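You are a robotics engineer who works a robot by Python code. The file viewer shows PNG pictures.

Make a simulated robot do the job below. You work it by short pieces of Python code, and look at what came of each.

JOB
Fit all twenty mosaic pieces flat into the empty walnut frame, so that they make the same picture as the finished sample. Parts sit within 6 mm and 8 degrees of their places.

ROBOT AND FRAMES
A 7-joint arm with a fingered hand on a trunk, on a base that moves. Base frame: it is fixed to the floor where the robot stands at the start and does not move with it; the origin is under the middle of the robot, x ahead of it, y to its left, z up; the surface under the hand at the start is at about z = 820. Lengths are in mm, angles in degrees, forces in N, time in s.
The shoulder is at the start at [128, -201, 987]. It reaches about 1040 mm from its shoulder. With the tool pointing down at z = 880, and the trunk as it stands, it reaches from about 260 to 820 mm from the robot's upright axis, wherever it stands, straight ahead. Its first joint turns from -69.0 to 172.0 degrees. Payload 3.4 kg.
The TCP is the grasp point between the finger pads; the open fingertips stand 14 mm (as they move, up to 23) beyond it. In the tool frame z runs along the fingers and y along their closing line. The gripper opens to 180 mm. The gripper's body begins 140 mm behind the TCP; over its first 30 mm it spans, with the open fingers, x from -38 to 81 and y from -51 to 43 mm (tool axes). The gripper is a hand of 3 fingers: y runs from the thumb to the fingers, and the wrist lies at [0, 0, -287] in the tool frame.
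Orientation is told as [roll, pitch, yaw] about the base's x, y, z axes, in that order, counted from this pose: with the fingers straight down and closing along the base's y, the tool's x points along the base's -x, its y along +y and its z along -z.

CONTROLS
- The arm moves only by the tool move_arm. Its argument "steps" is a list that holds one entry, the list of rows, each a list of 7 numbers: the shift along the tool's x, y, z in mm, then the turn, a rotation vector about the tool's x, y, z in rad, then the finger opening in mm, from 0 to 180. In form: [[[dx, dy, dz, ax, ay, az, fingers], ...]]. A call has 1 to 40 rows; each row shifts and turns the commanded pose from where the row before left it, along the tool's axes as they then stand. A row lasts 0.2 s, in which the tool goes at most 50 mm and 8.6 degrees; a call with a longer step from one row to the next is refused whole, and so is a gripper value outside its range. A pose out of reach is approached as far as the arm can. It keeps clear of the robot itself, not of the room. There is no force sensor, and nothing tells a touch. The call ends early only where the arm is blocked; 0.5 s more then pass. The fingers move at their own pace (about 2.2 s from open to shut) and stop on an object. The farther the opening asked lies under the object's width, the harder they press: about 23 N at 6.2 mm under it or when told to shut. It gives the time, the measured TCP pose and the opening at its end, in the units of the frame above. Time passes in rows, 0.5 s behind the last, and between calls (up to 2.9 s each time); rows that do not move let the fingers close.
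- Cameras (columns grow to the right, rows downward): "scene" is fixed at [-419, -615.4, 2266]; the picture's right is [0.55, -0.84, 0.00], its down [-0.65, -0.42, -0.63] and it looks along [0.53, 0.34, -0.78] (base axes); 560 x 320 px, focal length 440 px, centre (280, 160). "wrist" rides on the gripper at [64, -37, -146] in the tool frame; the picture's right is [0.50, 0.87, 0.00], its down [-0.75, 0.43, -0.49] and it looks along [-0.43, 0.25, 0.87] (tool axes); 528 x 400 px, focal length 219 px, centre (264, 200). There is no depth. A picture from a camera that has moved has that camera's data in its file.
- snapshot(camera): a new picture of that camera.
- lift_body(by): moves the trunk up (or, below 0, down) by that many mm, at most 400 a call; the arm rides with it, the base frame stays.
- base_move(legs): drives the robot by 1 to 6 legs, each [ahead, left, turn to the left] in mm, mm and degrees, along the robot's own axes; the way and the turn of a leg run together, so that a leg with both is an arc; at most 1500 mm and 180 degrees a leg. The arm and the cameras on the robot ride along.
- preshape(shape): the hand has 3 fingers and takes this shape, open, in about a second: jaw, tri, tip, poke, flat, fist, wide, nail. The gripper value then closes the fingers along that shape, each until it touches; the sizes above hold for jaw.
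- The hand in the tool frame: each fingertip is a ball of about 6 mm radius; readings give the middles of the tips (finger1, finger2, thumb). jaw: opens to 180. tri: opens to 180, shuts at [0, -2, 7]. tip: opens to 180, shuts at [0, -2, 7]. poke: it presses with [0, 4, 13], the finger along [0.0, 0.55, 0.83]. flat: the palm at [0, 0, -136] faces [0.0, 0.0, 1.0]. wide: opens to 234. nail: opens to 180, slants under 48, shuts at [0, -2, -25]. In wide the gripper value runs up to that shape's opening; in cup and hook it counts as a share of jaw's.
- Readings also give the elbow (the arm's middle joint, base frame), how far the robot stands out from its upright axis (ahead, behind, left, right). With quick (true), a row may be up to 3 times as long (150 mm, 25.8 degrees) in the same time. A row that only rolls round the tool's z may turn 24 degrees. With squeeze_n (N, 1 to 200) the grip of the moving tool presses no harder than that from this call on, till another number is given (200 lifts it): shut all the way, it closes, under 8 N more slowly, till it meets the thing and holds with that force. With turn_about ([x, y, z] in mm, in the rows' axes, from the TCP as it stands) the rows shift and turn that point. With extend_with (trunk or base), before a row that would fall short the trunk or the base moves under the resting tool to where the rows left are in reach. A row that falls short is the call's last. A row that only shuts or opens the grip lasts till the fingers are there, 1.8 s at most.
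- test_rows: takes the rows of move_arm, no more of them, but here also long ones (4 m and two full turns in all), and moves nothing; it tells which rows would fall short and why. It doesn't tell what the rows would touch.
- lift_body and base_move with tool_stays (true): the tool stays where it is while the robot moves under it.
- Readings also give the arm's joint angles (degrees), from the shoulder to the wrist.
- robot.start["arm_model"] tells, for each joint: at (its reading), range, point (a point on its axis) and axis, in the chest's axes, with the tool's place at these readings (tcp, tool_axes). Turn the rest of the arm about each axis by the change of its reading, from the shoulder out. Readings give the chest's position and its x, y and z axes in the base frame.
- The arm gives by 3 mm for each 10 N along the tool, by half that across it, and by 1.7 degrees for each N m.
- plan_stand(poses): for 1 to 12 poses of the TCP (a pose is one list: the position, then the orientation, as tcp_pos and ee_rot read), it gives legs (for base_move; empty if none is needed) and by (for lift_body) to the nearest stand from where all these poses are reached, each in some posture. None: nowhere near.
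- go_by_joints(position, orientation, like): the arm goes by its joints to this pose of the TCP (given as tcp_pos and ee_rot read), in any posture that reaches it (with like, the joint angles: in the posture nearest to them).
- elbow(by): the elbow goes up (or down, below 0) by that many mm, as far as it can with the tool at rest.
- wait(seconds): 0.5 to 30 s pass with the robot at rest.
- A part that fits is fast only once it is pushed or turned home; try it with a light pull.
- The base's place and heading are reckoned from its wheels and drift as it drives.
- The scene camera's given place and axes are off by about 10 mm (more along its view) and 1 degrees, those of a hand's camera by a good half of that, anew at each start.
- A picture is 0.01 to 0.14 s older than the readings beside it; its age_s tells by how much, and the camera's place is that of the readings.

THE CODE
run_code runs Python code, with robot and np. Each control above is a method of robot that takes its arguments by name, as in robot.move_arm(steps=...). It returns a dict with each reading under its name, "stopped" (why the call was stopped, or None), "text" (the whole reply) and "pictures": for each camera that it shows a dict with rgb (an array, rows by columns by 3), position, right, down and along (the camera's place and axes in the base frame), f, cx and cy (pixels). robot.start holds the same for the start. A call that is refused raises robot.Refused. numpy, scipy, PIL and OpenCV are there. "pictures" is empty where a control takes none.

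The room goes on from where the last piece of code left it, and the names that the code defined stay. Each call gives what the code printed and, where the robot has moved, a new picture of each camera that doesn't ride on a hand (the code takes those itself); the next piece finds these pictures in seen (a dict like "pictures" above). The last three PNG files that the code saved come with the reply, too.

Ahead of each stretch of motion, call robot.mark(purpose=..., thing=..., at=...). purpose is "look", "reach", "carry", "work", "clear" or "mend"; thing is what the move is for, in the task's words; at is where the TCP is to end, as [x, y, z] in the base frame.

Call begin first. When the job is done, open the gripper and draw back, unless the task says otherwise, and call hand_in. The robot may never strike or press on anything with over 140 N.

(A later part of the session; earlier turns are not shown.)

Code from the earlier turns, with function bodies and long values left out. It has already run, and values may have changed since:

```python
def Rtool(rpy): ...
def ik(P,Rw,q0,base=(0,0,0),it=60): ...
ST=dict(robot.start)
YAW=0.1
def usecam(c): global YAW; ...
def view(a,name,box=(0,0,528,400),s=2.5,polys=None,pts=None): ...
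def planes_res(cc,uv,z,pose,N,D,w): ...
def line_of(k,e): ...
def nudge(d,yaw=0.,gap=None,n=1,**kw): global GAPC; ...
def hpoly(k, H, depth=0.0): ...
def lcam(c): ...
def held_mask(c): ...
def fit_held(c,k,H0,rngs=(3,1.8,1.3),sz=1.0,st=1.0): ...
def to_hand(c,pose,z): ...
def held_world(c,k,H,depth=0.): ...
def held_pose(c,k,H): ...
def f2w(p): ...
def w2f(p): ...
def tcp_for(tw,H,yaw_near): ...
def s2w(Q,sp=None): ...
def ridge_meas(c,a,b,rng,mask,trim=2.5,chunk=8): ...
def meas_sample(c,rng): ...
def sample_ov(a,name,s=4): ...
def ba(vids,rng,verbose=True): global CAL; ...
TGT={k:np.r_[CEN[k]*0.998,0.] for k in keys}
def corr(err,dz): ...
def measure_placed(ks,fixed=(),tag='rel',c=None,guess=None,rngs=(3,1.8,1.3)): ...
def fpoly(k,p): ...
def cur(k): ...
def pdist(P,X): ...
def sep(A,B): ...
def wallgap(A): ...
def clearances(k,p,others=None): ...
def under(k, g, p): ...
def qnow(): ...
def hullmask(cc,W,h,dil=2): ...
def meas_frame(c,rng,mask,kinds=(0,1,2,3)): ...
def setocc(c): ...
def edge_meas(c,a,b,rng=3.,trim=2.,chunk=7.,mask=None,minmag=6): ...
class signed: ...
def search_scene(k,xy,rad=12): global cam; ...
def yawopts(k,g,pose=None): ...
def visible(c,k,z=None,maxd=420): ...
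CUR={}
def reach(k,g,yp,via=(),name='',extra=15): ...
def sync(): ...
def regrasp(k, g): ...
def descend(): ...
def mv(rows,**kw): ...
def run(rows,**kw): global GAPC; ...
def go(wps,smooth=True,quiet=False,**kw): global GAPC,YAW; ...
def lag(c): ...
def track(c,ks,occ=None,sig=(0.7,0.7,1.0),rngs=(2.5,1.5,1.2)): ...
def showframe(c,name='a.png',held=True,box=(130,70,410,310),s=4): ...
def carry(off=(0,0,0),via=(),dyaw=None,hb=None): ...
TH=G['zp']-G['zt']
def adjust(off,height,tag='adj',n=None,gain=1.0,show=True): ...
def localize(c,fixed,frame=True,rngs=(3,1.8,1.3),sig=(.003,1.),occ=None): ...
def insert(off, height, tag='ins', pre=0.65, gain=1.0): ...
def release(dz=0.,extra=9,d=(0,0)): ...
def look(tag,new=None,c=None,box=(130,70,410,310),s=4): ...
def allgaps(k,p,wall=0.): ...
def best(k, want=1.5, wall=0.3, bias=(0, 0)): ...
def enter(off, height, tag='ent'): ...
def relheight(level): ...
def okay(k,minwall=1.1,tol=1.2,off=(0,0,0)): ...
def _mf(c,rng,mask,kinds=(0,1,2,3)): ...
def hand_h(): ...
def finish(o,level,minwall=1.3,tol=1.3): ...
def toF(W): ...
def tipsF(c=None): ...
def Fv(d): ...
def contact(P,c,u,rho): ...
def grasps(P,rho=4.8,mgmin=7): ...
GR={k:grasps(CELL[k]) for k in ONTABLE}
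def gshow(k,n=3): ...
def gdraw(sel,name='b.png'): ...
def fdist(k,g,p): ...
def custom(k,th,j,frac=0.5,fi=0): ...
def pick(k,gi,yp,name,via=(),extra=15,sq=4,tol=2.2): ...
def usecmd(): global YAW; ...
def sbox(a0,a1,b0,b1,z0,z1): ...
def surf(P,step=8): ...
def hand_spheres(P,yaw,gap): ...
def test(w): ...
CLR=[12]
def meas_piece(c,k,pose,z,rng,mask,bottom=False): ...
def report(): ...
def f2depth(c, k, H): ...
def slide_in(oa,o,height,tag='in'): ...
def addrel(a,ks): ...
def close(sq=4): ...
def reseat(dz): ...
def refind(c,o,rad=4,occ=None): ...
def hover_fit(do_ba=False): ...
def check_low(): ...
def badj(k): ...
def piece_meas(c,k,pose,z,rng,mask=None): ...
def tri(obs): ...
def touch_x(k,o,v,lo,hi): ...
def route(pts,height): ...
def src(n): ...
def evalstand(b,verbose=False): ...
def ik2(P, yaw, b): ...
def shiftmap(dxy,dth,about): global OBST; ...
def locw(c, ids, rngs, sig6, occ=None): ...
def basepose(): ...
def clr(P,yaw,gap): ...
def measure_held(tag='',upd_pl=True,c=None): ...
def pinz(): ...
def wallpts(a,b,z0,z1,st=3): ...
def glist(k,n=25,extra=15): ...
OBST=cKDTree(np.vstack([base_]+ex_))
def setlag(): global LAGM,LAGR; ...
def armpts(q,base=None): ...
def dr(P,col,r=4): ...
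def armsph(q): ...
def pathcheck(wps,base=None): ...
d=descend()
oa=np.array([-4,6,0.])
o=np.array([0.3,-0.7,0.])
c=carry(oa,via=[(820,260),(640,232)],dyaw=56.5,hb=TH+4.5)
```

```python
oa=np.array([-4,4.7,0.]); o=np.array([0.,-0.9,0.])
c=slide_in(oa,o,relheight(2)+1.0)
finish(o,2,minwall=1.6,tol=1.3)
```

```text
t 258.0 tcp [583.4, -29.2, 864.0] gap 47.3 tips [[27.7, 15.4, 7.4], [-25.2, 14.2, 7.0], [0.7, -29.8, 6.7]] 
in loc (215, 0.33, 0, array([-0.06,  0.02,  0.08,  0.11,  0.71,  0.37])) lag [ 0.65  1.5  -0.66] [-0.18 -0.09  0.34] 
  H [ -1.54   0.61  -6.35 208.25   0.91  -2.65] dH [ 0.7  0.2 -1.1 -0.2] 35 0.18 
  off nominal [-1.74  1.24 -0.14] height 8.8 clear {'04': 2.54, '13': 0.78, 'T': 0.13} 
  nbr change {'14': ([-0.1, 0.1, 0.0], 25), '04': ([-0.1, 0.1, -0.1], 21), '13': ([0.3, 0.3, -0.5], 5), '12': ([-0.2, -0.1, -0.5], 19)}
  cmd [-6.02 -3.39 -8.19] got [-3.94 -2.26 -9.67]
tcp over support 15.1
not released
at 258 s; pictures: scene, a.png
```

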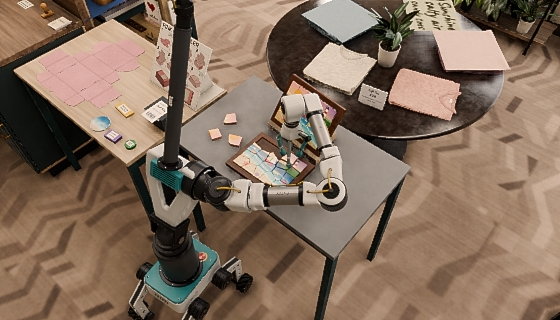

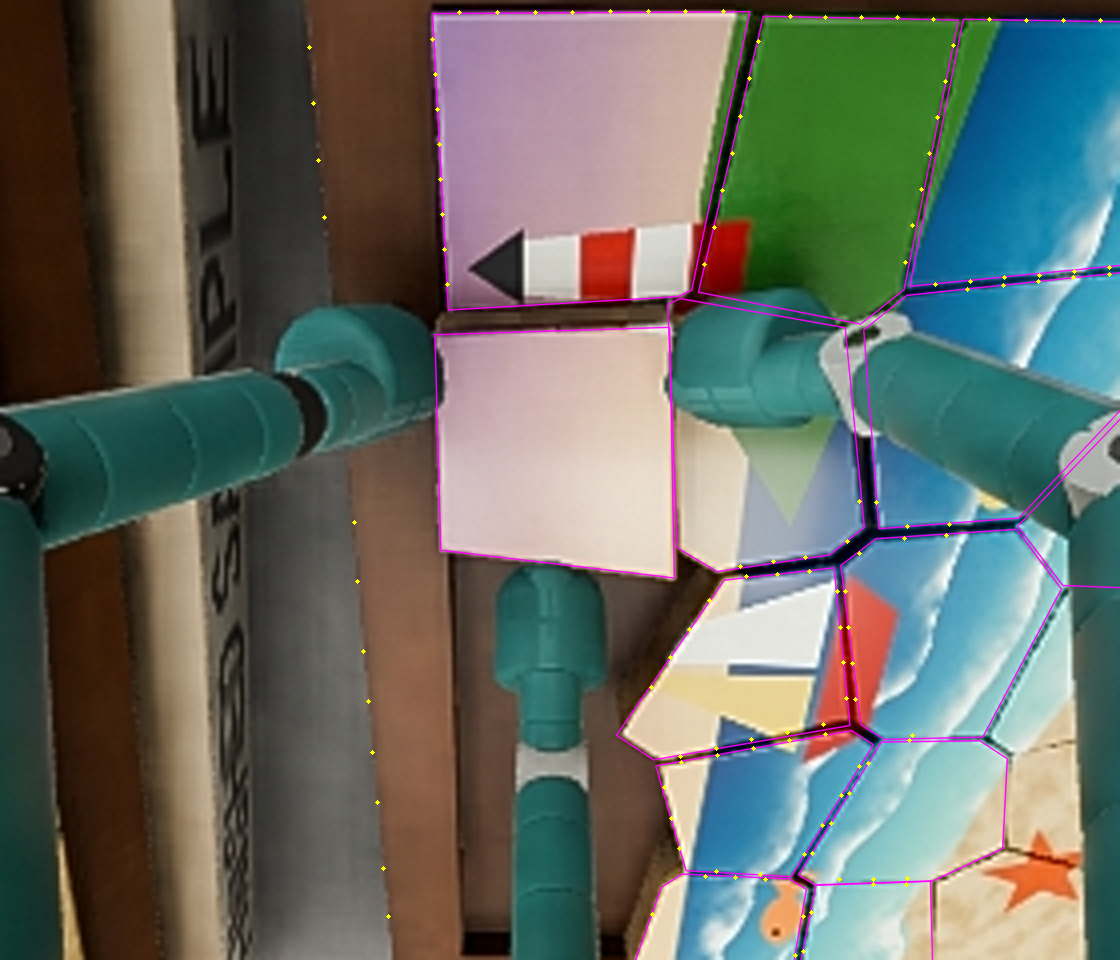

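```python
o=np.array([-0.4,-0.9,0.])
c=adjust(o,CUR['hb']+0.6)
finish(o,2,minwall=1.6,tol=1.4)
```

```text
t 258.5 tcp [581.5, -31.5, 864.8] gap 47.3 tips [[27.7, 15.4, 7.4], [-25.2, 14.2, 7.0], [0.7, -29.8, 6.7]] 
adj loc (203, 0.39, 0, array([-0.12,  0.07,  0.15,  0.38,  0.66,  0.59])) lag [ 0.33  1.55 -0.45] [-0.2  -0.13  0.18] 
  H [ -1.61   0.53  -6.26 208.21   1.    -2.8 ] dH [ 0.4  0.2 -1.1 -0. ] 35 0.18 
  off nominal [-0.34 -1.18 -0.2 ] height 9.7 clear {'14': 4.0, '04': 1.09, '13': -1.83, 'T': 2.53} 
  nbr change {'14': ([-0.0, 0.0, -0.1], 24), '04': ([-0.0, 0.0, 0.4], 20), '13': ([0.4, -0.2, -0.5], 5), '12': ([0.0, 0.2, -0.2], 19)}
  cmd [-2.3  -1.05  0.6 ] got [-2.61 -0.99  0.81]
tcp over support 15.9
t 259.6 tcp [581.3, -31.6, 864.8] gap 55.9 tips [[29.9, 16.9, 7.0], [-30.4, 16.0, 7.2], [0.2, -34.1, 7.2]] 
rel03 loc (212, 0.42, 0, array([-0.16,  0.05,  0.16,  0.36,  0.82,  0.78])) lag [ 0.17  1.49 -0.32] [-0.25 -0.1   0.18]
  flat check: top -0.5 tilt [-0.1 -2.9] 35 0.14
   10 off [-1.56  0.97  0.06] change [-0.7 -0.1 -0.3] (10, 3) 0.08 NOT USED
   04 off [0.78 0.13 0.21] change [ 0.6  0.1 -1.7] (29, 3) 0.12 
   22 off [-1.02 -1.16 -0.64] change [-0.5 -0.  -0.9] (13, 4) 0.21 
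   13 off [ 1.46 -0.91 -0.12] change [ 0.7 -2.3 -1.5] (11, 5) 0.19 
   03 off [-0.78 -1.03 -0.23] change [-0. -0. -0.] (23, 4) 0.26 
  clear {'14': 4.34, '04': 2.8, '13': 1.48, 'T': 2.37}
drop shift [-0.44  0.15 -0.03] in hand [0.45 0.08]
at 260 s; pictures: scene, a.png
```

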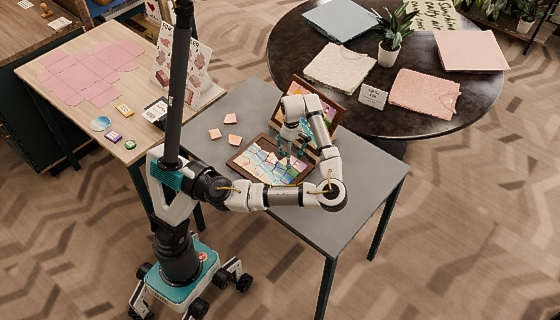

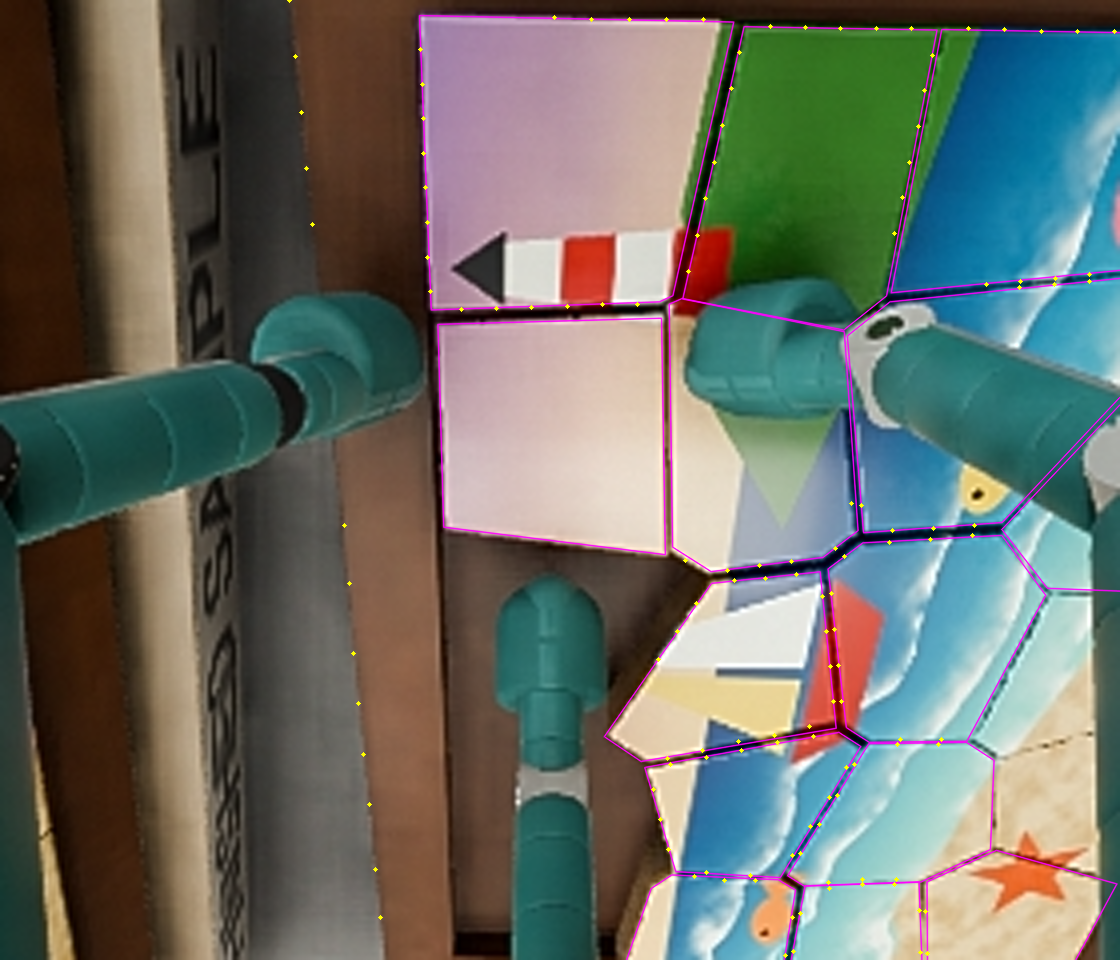

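```python
setlag(); CLR[0]=10
for oa in ([-3,6,0],[-4,6,0],[0.3,-0.5,0]): print(oa,clearances('02',TGT['02']+oa))
pick('02',0,63.8,'sky with mast tip',via=[(600,170)]);
```

```text
[-3, 6, 0] {'12': 5.37, '03': 4.29, 'T': -4.58}
[-4, 6, 0] {'12': 4.97, '03': 5.29, 'T': -4.58}
[0.3, -0.5, 0] {'13': 2.51, '12': 0.72, '03': 0.24, 'T': 1.92}
arm (111, 18, [646.0, 327.0, 872.0])
sample clearance hand (21, 15, [581.0, -30.0, 864.0, 54.0]) forearm 111
rows 12 err [ 2.4 -1.6  1. ] -0.2 t 262.5 gap 67.2 q [132.1, 13.3, -91.7, 86.1, -70.2, 94.5, 99.6]
02 search [0. 1. 0.] [1.  0.6]
['00', '01', '02'] (35, 0.51, 0, array([-0.07,  0.1 ,  0.05, -0.74, -0.17, -0.59]))
low: offset in hand [ 1.64  0.16 -4.1   0.14] z by readings -3.38 39 0.09
at 264 s; pictures: scene, a.png
```

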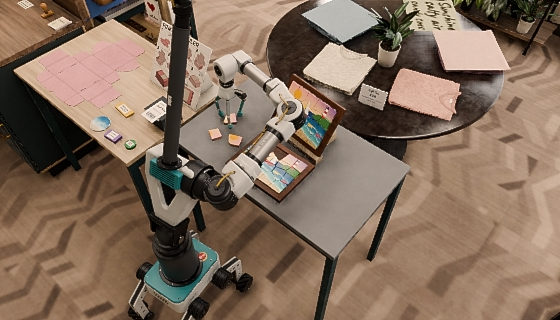

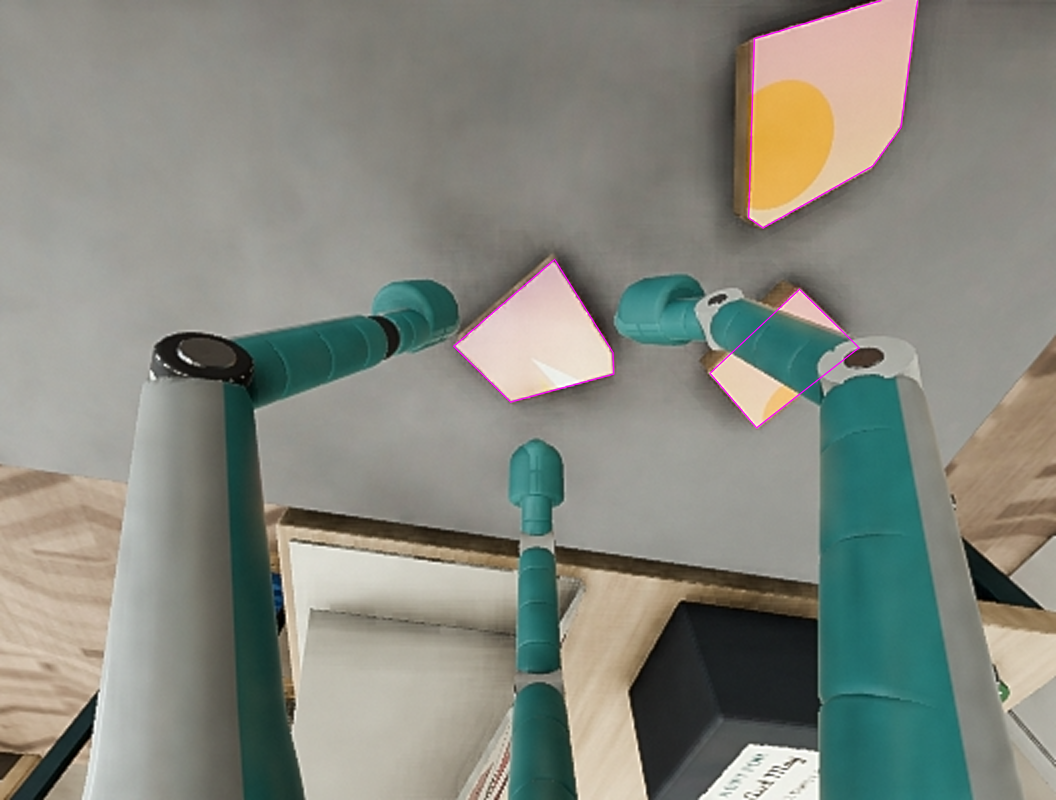

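```python
print(ST['tcp_pos'],ST['fingertips']); CUR['d'][2]=-3.3
c=close(4)
```

```text
[645.6, 325.1, 844.2] [[34.0, 20.5, 6.4], [-33.6, 20.7, 7.8], [0.1, -39.6, 7.9]]
corrected on closing
t 265.4 tcp [645.4, 325.2, 840.6] gap 46.1 tips [[25.3, 13.6, 6.5], [-27.6, 15.6, 7.2], [-0.6, -28.4, 7.1]] 
held [  1.23   0.73  -5.22 160.93   0.74   0.59] vs plan [ 1.77  0.63 -0.72  0.93  0.74  0.59] 39 0.09 f2 depth px 2.9
at 265 s; pictures: scene, g.png
```

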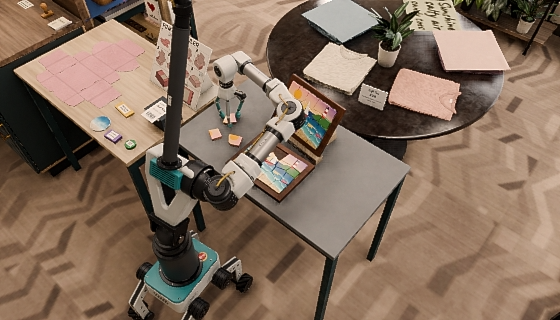

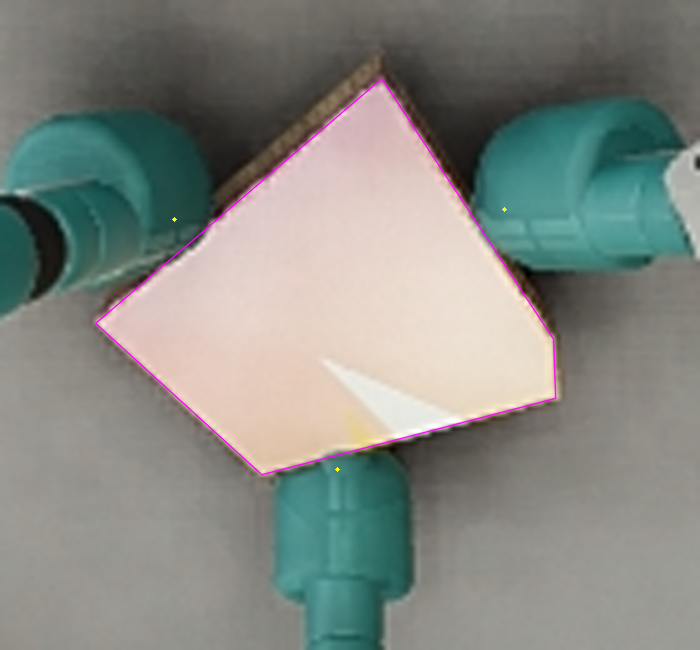

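```python
pinz(); oa=np.array([-3,5.5,0.])
c=carry(oa,via=[(595,170)],dyaw=102.5,hb=TH+4.5)
```

```text
Hz -3.5
arm (106, 20, [645.0, 329.0, 838.0])
sample clearance hand (33, 15, [594.0, 20.0, 872.0, 102.0]) forearm 106
rows 14 err [-0.7 -1.9 -0.6] -0.3 t 268.7 gap 46.2 q [130.4, 59.4, -85.2, 112.8, -72.7, 105.7, 44.7]
over loc (184, 0.31, 0, array([ 0.01,  0.03,  0.18, -0.68,  0.87,  0.54])) lag [-1.47 -0.77  0.18] [-0.04  0.16  0.04] 
  H [  1.59   0.73  -4.33 159.49   0.8    1.98] dH [ 1.1  0.4 -0.8 -1.4] 39 0.19 
  off nominal [-2.11  3.99 -1.4 ] height 19.8 clear {'12': 4.01, '03': 2.9, 'T': -3.3} 
  nbr change {'11': ([0.4, 0.1, 0.2], 6), '13': ([-0.5, 0.3, -0.5], 8), '12': ([0.4, 0.1, 0.2], 10), '03': ([0.3, -0.1, 0.5], 17)}
at 269 s; pictures: scene, a.png
```

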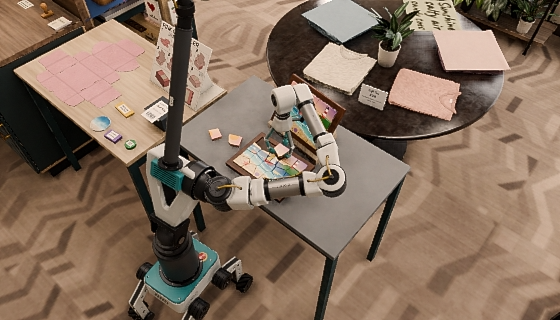

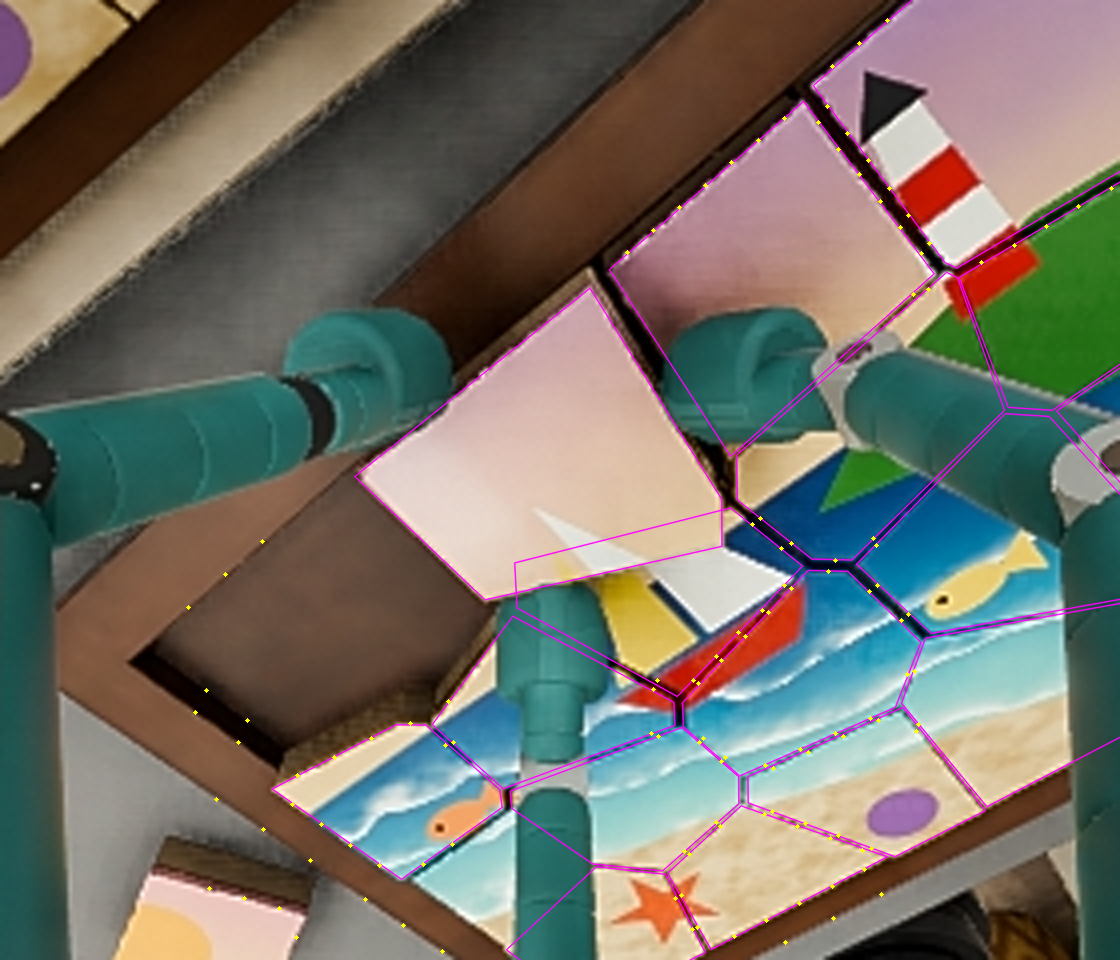

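```python
oa=np.array([-2.6,4.2,0.]); o=np.array([0.6,-0.9,0.])
c=slide_in(oa,o,relheight(2)+0.8)
finish(o,2,minwall=1.6,tol=1.3)
```

```text
t 270.2 tcp [589.4, 16.7, 865.4] gap 44.9 tips [[25.0, 15.1, 7.0], [-27.5, 15.5, 7.9], [-0.6, -28.4, 7.1]] 
in loc (180, 0.38, 0, array([-0.08, -0.03,  0.18, -0.13,  0.34, -0.36])) lag [-0.84 -0.35  0.35] [ 0.29 -0.15  0.1 ] 
  H [  0.95   0.62  -4.27 161.07   0.06   2.94] dH [-0.3  0.1 -0.8  1.6] 39 0.14 
  off nominal [0.83 0.29 1.63] height 12.2 clear {'13': 1.37, '12': 0.95, '03': 0.83, 'T': 0.34} 
  nbr change {'11': ([0.2, -0.1, -0.7], 6), '13': ([0.1, 0.0, -0.6], 7), '12': ([-0.0, -0.1, -0.0], 8), '03': ([0.5, -0.2, 1.2], 18)}
  cmd [-5.17 -2.03 -7.71] got [-4.45 -1.77 -7.56]
tcp over support 16.5
not released
at 270 s; pictures: scene, a.png
```

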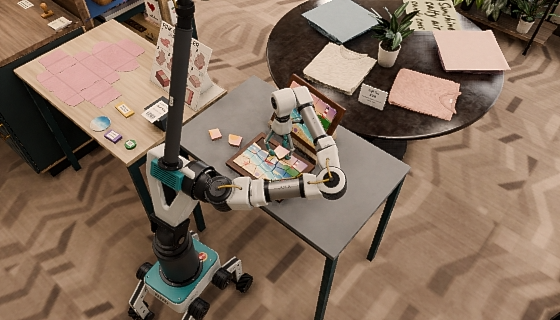

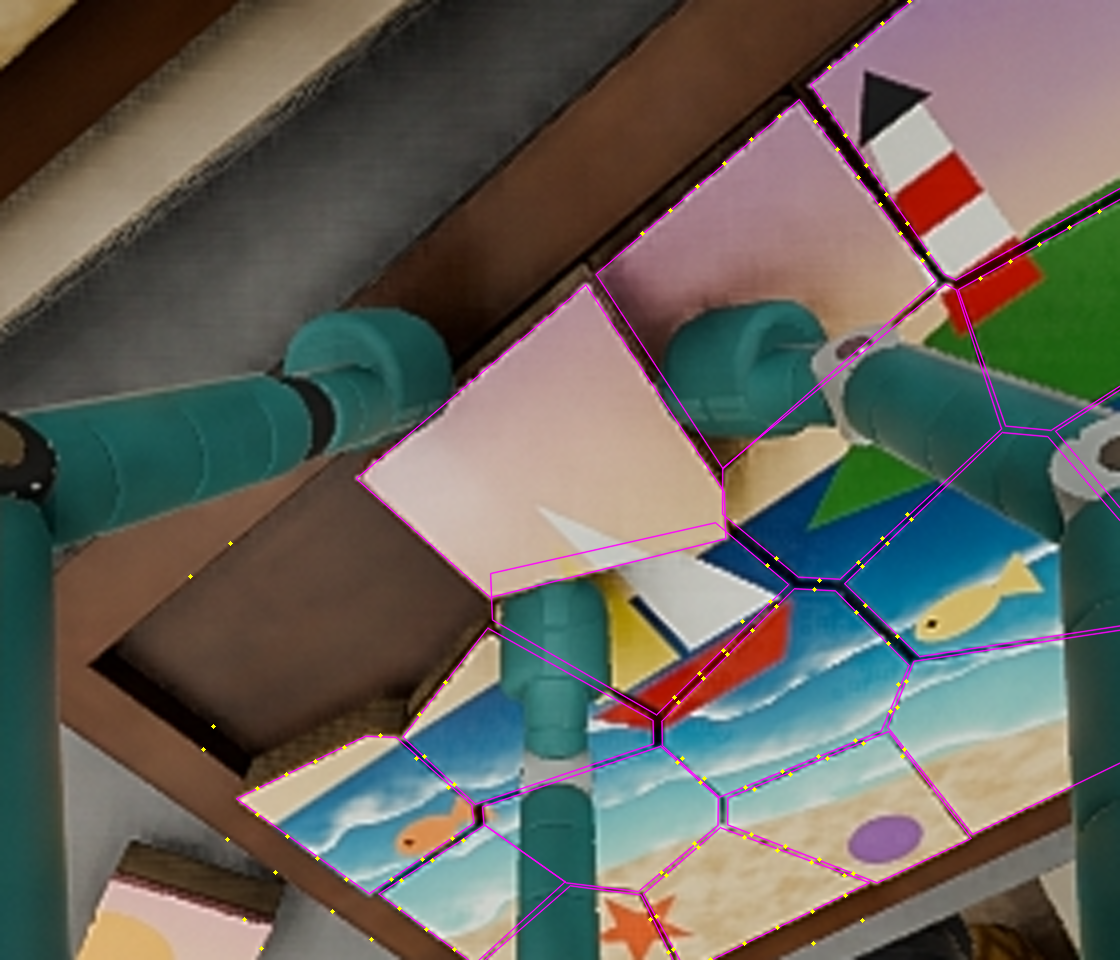

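```python
o=np.array([0.3,-0.9,0.])
c=adjust(o,11.2)
finish(o,2,minwall=1.5,tol=1.4)
```

```text
t 270.9 tcp [587.4, 17.7, 863.6] gap 45.4 tips [[25.0, 15.1, 7.0], [-27.5, 15.5, 7.9], [-0.6, -28.4, 7.1]] 
adj loc (182, 0.38, 0, array([-0.12, -0.02,  0.14, -0.64,  0.99, -0.53])) lag [-0.95 -0.78  0.16] [ 0.35 -0.12  0.22] 
  H [  0.91   0.72  -4.31 160.89  -0.17   2.66] dH [ 0.3  0.3 -0.8 -0.2] 39 0.18 
  off nominal [ 0.77 -1.04 -0.06] height 11.0 clear {'13': 1.03, '12': 0.42, '03': 0.84, 'T': 2.42} 
  nbr change {'11': ([0.3, 0.0, -0.8], 6), '13': ([-0.2, 0.0, -0.0], 8), '12': ([-0.2, 0.1, 0.2], 8), '03': ([0.6, -0.1, -0.5], 18)}
  cmd [-1.13  0.66 -0.98] got [-1.25  0.22 -1.18]
tcp over support 15.3
t 272.0 tcp [587.4, 18.0, 863.7] gap 53.7 tips [[28.0, 16.7, 6.4], [-28.7, 16.1, 8.9], [0.2, -33.2, 7.3]] 
rel02 loc (196, 0.32, 0, array([-0.08, -0.02,  0.11, -0.73,  0.89, -0.59])) lag [-1.06 -0.47  0.24] [ 0.39 -0.11  0.22]
  flat check: top -2.12 tilt [1.2 0.1] 36 0.07
   30 off [-0.5  -0.25 -1.  ] change [-0.6  0.   0.3] (4, 2) 0.02 NOT USED
   31 off [-0.13 -0.4   0.31] change [-0.2 -0.1 -0.5] (18, 4) 0.17 NOT USED
   11 off [-0.87  0.19 -1.43] change [ 0.2 -0.  -0.8] (6, 2) 0.05 NOT USED
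   32 off [ 1.2  -2.2  -0.32] change [ 0.7 -1.  -0.2] (12, 3) 0.08 NOT USED
   33 off [-0.09 -0.6   0.92] change [ 0.  -0.7  0.4] (5, 3) 0.04 NOT USED
   13 off [ 1.08 -0.68 -1.14] change [ 0.3 -0.1 -0.5] (9, 5) 0.13 
   02 off [0.68 0.05 0.75] change [-0. -0.  0.] (21, 5) 0.25 
  clear {'13': 1.63, '12': 1.17, '03': 1.41, 'T': 1.0}
drop shift [-0.09  1.09  0.81] in hand [-0.26 -1.06]
at 272 s; pictures: scene, a.png
```

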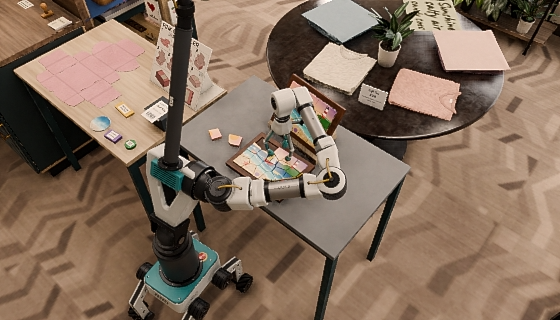

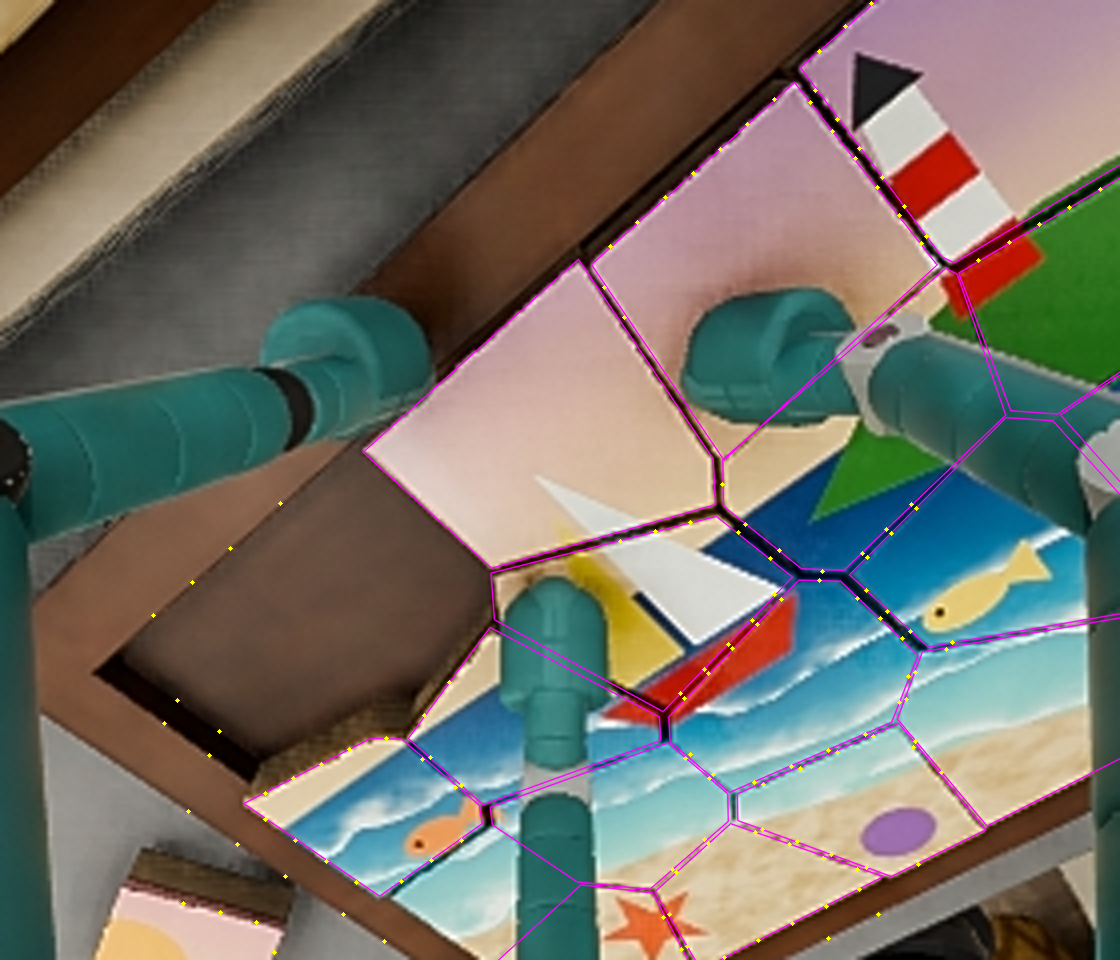

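```python
setlag()
for oa in ([-4,6,0],[-5,6,0],[0.6,-0.6,0]): print(oa,clearances('01',TGT['01']+oa))
def pick(k,gi,yp,name,via=(),extra=15,sq=4,tol=2.2):
    c=reach(k,GR[k][gi],yp,via,name,extra); CUR['tol']=tol
    if c is None: return
    sync(); d=descend()
    if np.linalg.norm(d[:2])<4.5 and abs(d[2])<4.5: d[2]=np.clip(d[2],-3.3,2); return close(sq)
pick('01',0,123.5,'sky with sun');
```

```text
[-4, 6, 0] {'10': 2.8, '02': 5.67, 'T': -4.59}
[-5, 6, 0] {'10': 2.13, 'T': -4.59}
[0.6, -0.6, 0] {'10': 1.03, '11': -0.14, '12': 0.44, '02': 1.13, 'T': 2.01}
arm (127, 16, [586.0, 18.0, 864.0])
sample clearance hand (30, 15, [586.0, 18.0, 864.0, 102.0]) forearm 127
rows 8 err [2.2 0.3 0.1] -0.4 t 274.4 gap 69.4 q [129.9, 27.6, -83.7, 110.3, -69.2, 98.4, 51.8]
01 search [ 1. -1.  2.] [1.   0.69]
['00', '01'] (48, 0.37, 0, array([-0.03,  0.  , -0.07, -0.58,  0.03,  1.47]))
low: offset in hand [ 0.65 -0.71 -0.3  -0.47] z by readings -0.33 39 0.11
t 277.0 tcp [552.6, 231.8, 840.9] gap 51.5 tips [[26.4, 14.8, 7.6], [-29.2, 16.9, 7.3], [-0.3, -31.0, 7.0]] 
held [ 2.16 -0.68 -4.76 74.81  0.21 -1.37] vs plan [ 1.63  0.17 -0.26  0.81  0.21 -1.37] 39 0.12 f2 depth px 2.8
at 277 s; pictures: scene, a.png, g.png
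```

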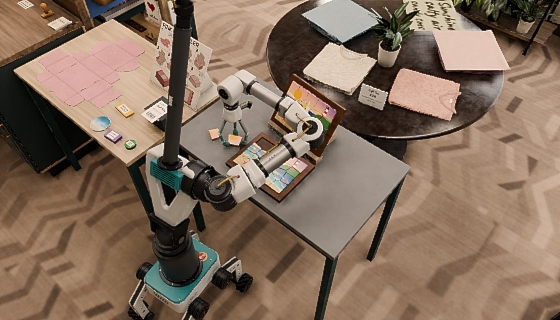

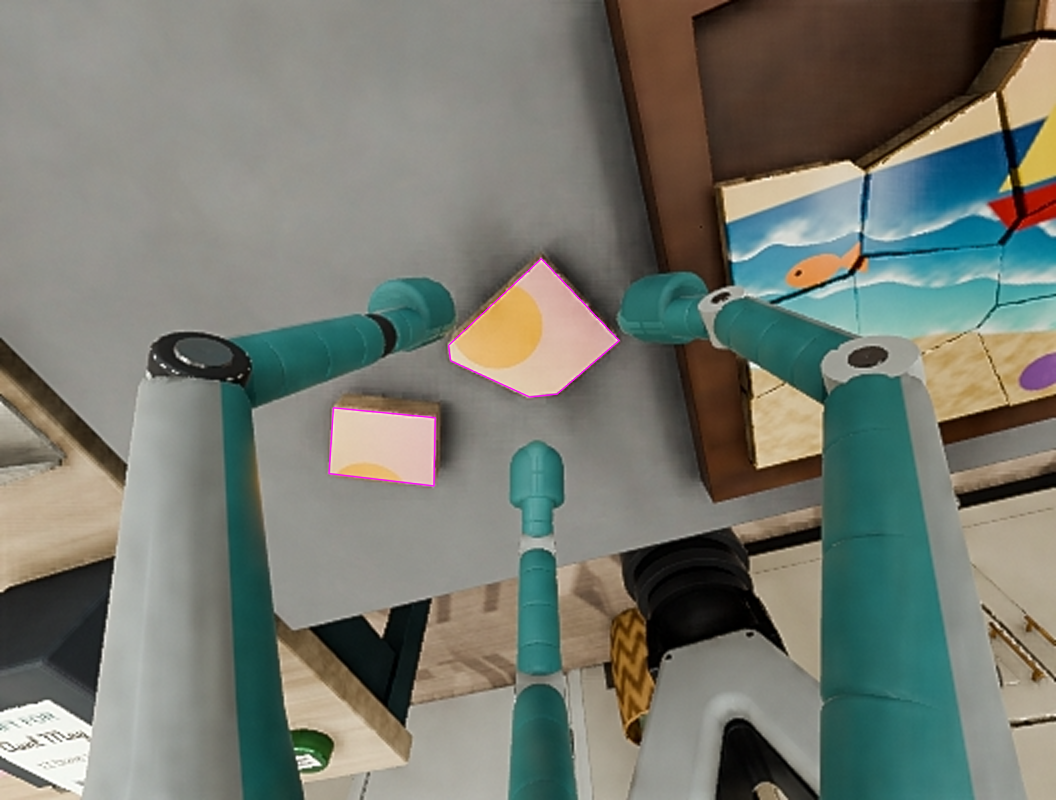

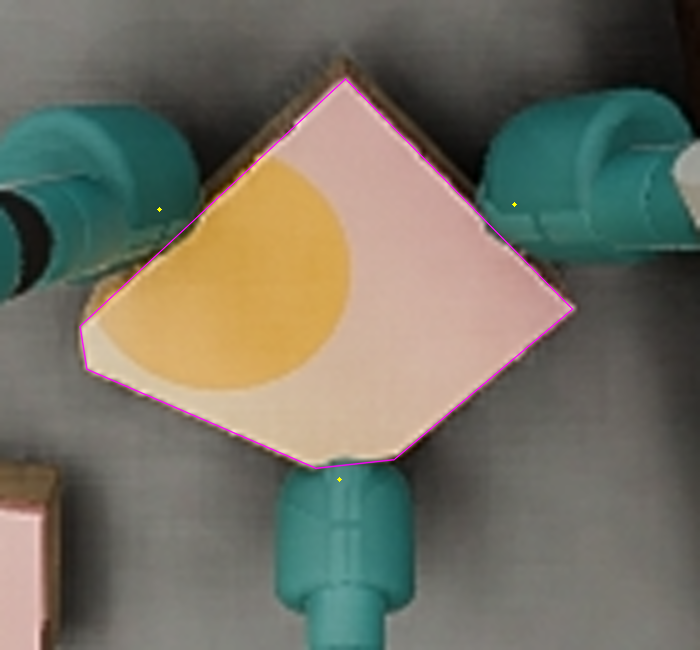

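```python
pinz(); oa=np.array([-2.7,6,0.]); print(clearances('01',TGT['01']+oa))
c=carry(oa,dyaw=188.5,hb=TH+4.5)
```

```text
Hz -4.84
{'10': 3.68, '02': 4.37, 'T': -4.59}
arm (99, 20, [550.0, 233.0, 841.0])
sample clearance hand (38, 8, [599.0, 77.0, 872.0, 188.0]) forearm 99
rows 13 err [ 0.5 -1.5  0.4] -0.4 t 280.1 gap 51.0 q [127.4, 50.4, -83.0, 111.3, -73.3, 104.6, -33.9]
over loc (158, 0.4, 0, array([-0.06,  0.1 , -0.  , -1.36,  0.29, -0.73])) lag [-1.1  -0.85 -1.02] [-0.3   0.36 -0.2 ] 
  H [ 2.35 -0.64 -5.   73.89 -1.1  -0.58] dH [ 0.2  0.  -0.2 -0.9] 39 0.16 
  off nominal [-1.68  4.68 -1.13] height 17.5 clear {'10': 3.35, '11': 5.41, '12': 5.63, '02': 2.38, 'T': -3.74} 
  nbr change {'10': ([-0.1, -0.0, -0.4], 8), '11': ([0.3, 0.5, -0.0], 11), '12': ([1.1, 0.0, -0.4], 4), '02': ([-0.6, -0.1, -0.2], 14)}
at 280 s; pictures: scene, a.png
```

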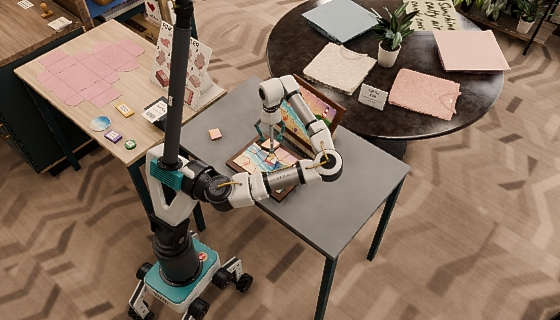

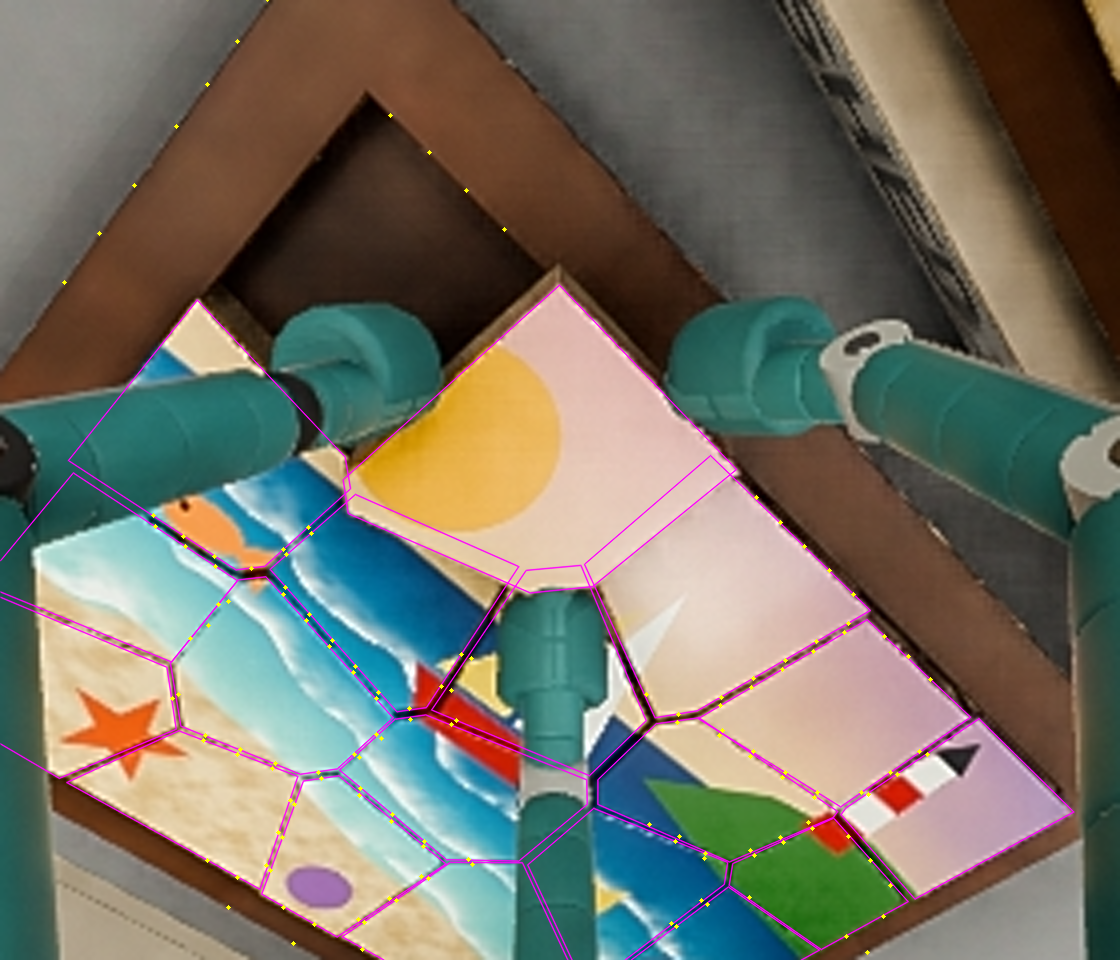

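```python
oa=np.array([-2.4,5.2,0.]); o=np.array([0.5,-0.9,0.]); print(clearances('01',TGT['01']+oa),clearances('01',TGT['01']+o))
c=slide_in(oa,o,relheight(2)+0.5)
finish(o,2,minwall=1.7,tol=1.3)
```

```text
{'10': 3.39, '11': 5.92, '02': 3.54, 'T': -3.79} {'10': 0.87, '11': -0.76, '12': 0.33, '02': 0.7, 'T': 2.31}
t 281.6 tcp [593.6, 73.6, 864.6] gap 50.7 tips [[26.4, 14.8, 7.6], [-29.2, 16.9, 7.3], [-0.3, -31.0, 7.0]] 
in loc (161, 0.31, 0, array([-0.1 ,  0.12, -0.02, -0.8 , -0.67, -1.68])) lag [-1.23 -0.96 -1.04] [-0.31  0.34 -0.29] 
  H [ 2.33 -0.42 -5.16 74.25 -1.37 -0.82] dH [ 0.   0.3 -0.3  0.4] 39 0.17 
  off nominal [ 0.93 -0.88  0.26] height 10.9 clear {'10': 1.17, '11': -0.8, '12': -0.01, '02': 0.36, 'T': 2.17} 
  nbr change {'10': ([-0.0, -0.1, 0.1], 7), '11': ([-0.0, -0.2, 0.2], 14), '12': ([1.2, -0.6, -0.3], 5), '02': ([-0.1, 0.0, -0.1], 17)}
  cmd [-5.81 -1.38 -6.42] got [-5.86 -1.62 -6.46]
tcp over support 15.9
t 282.6 tcp [593.4, 73.4, 864.7] gap 60.0 tips [[30.5, 17.2, 7.1], [-31.1, 18.1, 7.0], [0.2, -36.0, 6.7]] 
rel01 loc (183, 0.41, 0, array([-0.15,  0.2 ,  0.02, -0.73, -0.37, -2.08])) lag [-1.5  -1.03 -1.25] [-0.36  0.48 -0.27]
  flat check: top -0.68 tilt [-0.2 -0.8] 38 0.11
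   21 off [ 0.3  -0.16 -0.34] change [0.5 0.1 0.1] (19, 7) 0.34 NOT USED
   30 off [-0.41  0.33 -1.26] change [-0.5  0.6  0. ] (4, 3) 0.14 NOT USED
   24 off [1.2  0.52 0.39] change [0.5 0.2 0. ] (9, 3) 0.04 NOT USED
   14 off [ 0.88 -0.89  0.95] change [ 0.3 -0.4  0.6] (14, 4) 0.15 NOT USED
   11 off [-0.63 -0.1  -0.17] change [ 0.2 -0.6  0.2] (21, 5) 0.31 NOT USED
   23 off [ 0.1  -0.72  0.98] change [-0.5 -0.2  0.3] (6, 2) 0.04 NOT USED
   04 off [1.23 0.29 0.91] change [0.4 0.  0.7] (4, 1) 0.05 NOT USED
   22 off [ 0.23 -0.82 -0.52] change [ 1.   0.2 -0. ] (10, 5) 0.09 
   20 off [0.93 0.48 0.05] change [-0.3  0.1  0.5] (8, 3) 0.05 
   13 off [-0.27 -1.64  0.02] change [-1.4 -1.   1.2] (14, 4) 0.08 NOT USED
   12 off [ 1.08 -0.84 -1.71] change [ 1.3 -0.6 -0.5] (5, 3) 0.29 NOT USED
   03 off [ 0.29 -1.35  0.56] change [-0.3  0.1 -0.5] (21, 4) 0.21 
   02 off [0.78 0.17 0.22] change [ 0.8  0.2 -0.3] (25, 5) 0.22 
   01 off [0.46 0.71 0.04] change [0. 0. 0.] (24, 6) 0.1 
  clear {'10': 1.95, '11': 0.97, '12': 1.36, '02': 1.59, 'T': 0.68}
drop shift [-0.46  1.59 -0.22] in hand [-1.66 -0.01]
at 283 s; pictures: scene, a.png
```

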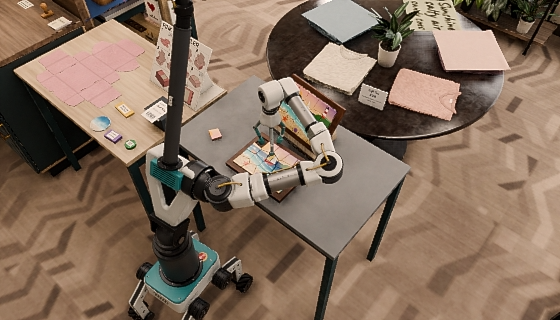

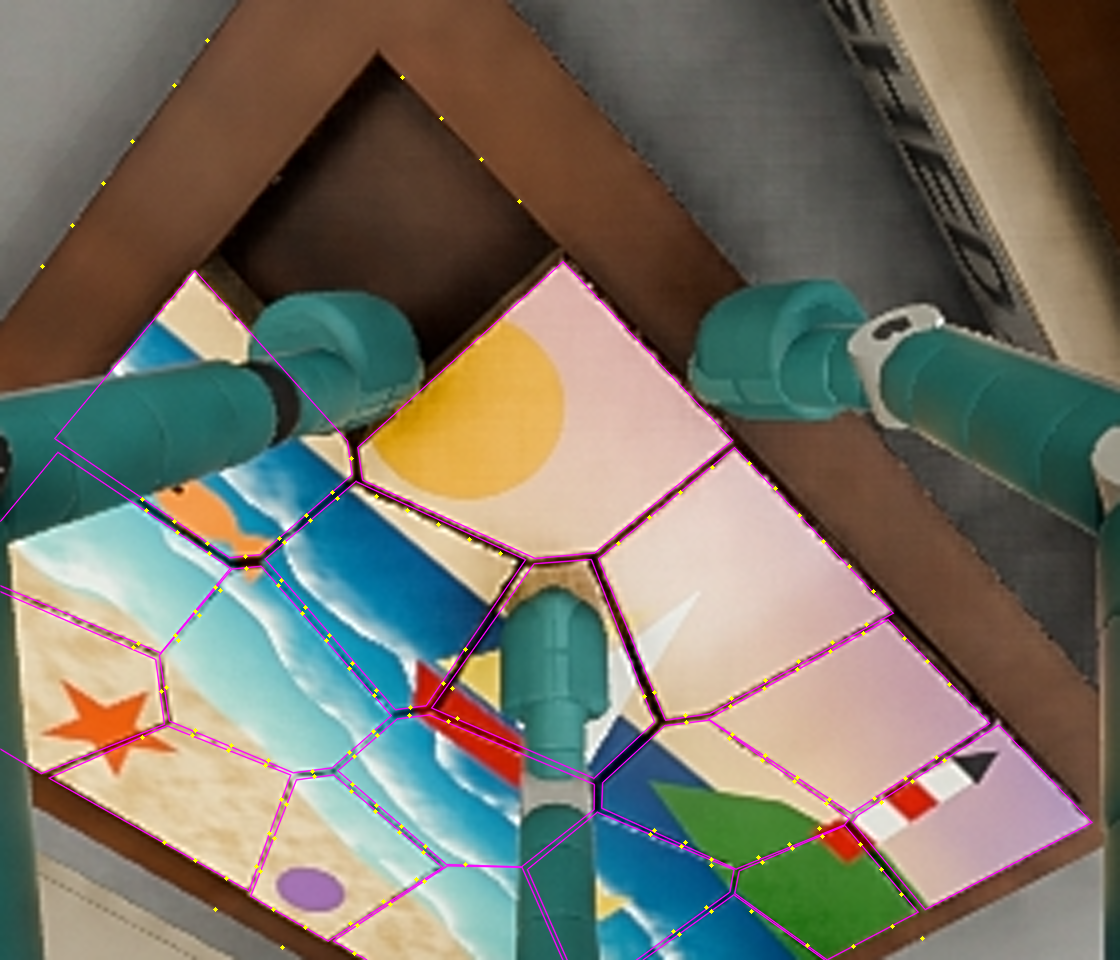

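```python
setlag(); gshow('00',3)
for oa in ([-4,5,0],[0.9,-0.9,0]): print(oa,clearances('00',TGT['00']+oa))
pick('00',0,86.2,'sky, far left corner');
```

```text
00 # 0 th 90 sc 47.4 gap 47.7 [  0. -30.  28.] dl 0.0 mg 8.7 gapn 178 to 269 under [1, 2, 2] [(218, 86.2, 202.5, 94, -46), (382, 326.2, 82.5, -146, 74)]
00 # 6 th 28 sc 52.5 gap 49.0 [-30.  32.  -7.] dl 0.0 mg 10.0 gapn 182 to 89 under [2, 1, 2] [(160, 144.2, 260.5, 36, -104), (280, 24.2, 140.5, 156, 16), (320, 264.2, 20.5, -84, 136)]
00 # 34 th 78 sc 68.1 gap 48.8 [ 12. -18.  40.] dl 0.0 mg 10.0 gapn 178 to 269 under [1, 1, 2] [(122, 194.2, 310.5, -14, -155), (230, 74.2, 190.5, 106, -35), (370, 314.2, 70.5, -134, 85)]
[-4, 5, 0] {'10': 4.51, '01': 5.98, 'T': -3.59, 'L': -2.56}
[0.9, -0.9, 0] {'10': -0.58, '01': 0.85, 'T': 2.31, 'L': 2.34}
arm (120, 16, [535.0, 328.0, 872.0])
sample clearance hand (32, 8, [592.0, 74.0, 864.0, 189.0]) forearm 120
rows 15 err [3.4 0.2 3.2] -0.2 t 286.2 gap 64.6 q [141.6, 14.1, -96.0, 103.3, -61.2, 85.4, 90.4]
00 search [2. 0. 2.] [1.  0.6]
['00'] (13, 0.44, 0, array([-0.  ,  0.14, -0.05, -1.04,  0.67,  0.26]))
low: offset in hand [-0.95  0.19  2.08  0.58] z by readings 1.7 36 0.09
corrected on closing
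t 289.4 tcp [536.8, 325.1, 841.2] gap 48.1 tips [[24.5, 13.6, 7.3], [-24.3, 16.0, 6.7], [0.4, -30.8, 6.8]] 
held [ 1.66 -1.56 -4.2  60.35  0.3   0.99] vs plan [ 0.06 -2.22  0.3   0.35  0.3   0.99] 33 0.1 f2 depth px 5.5
at 289 s; pictures: scene, a.png, g.png
```

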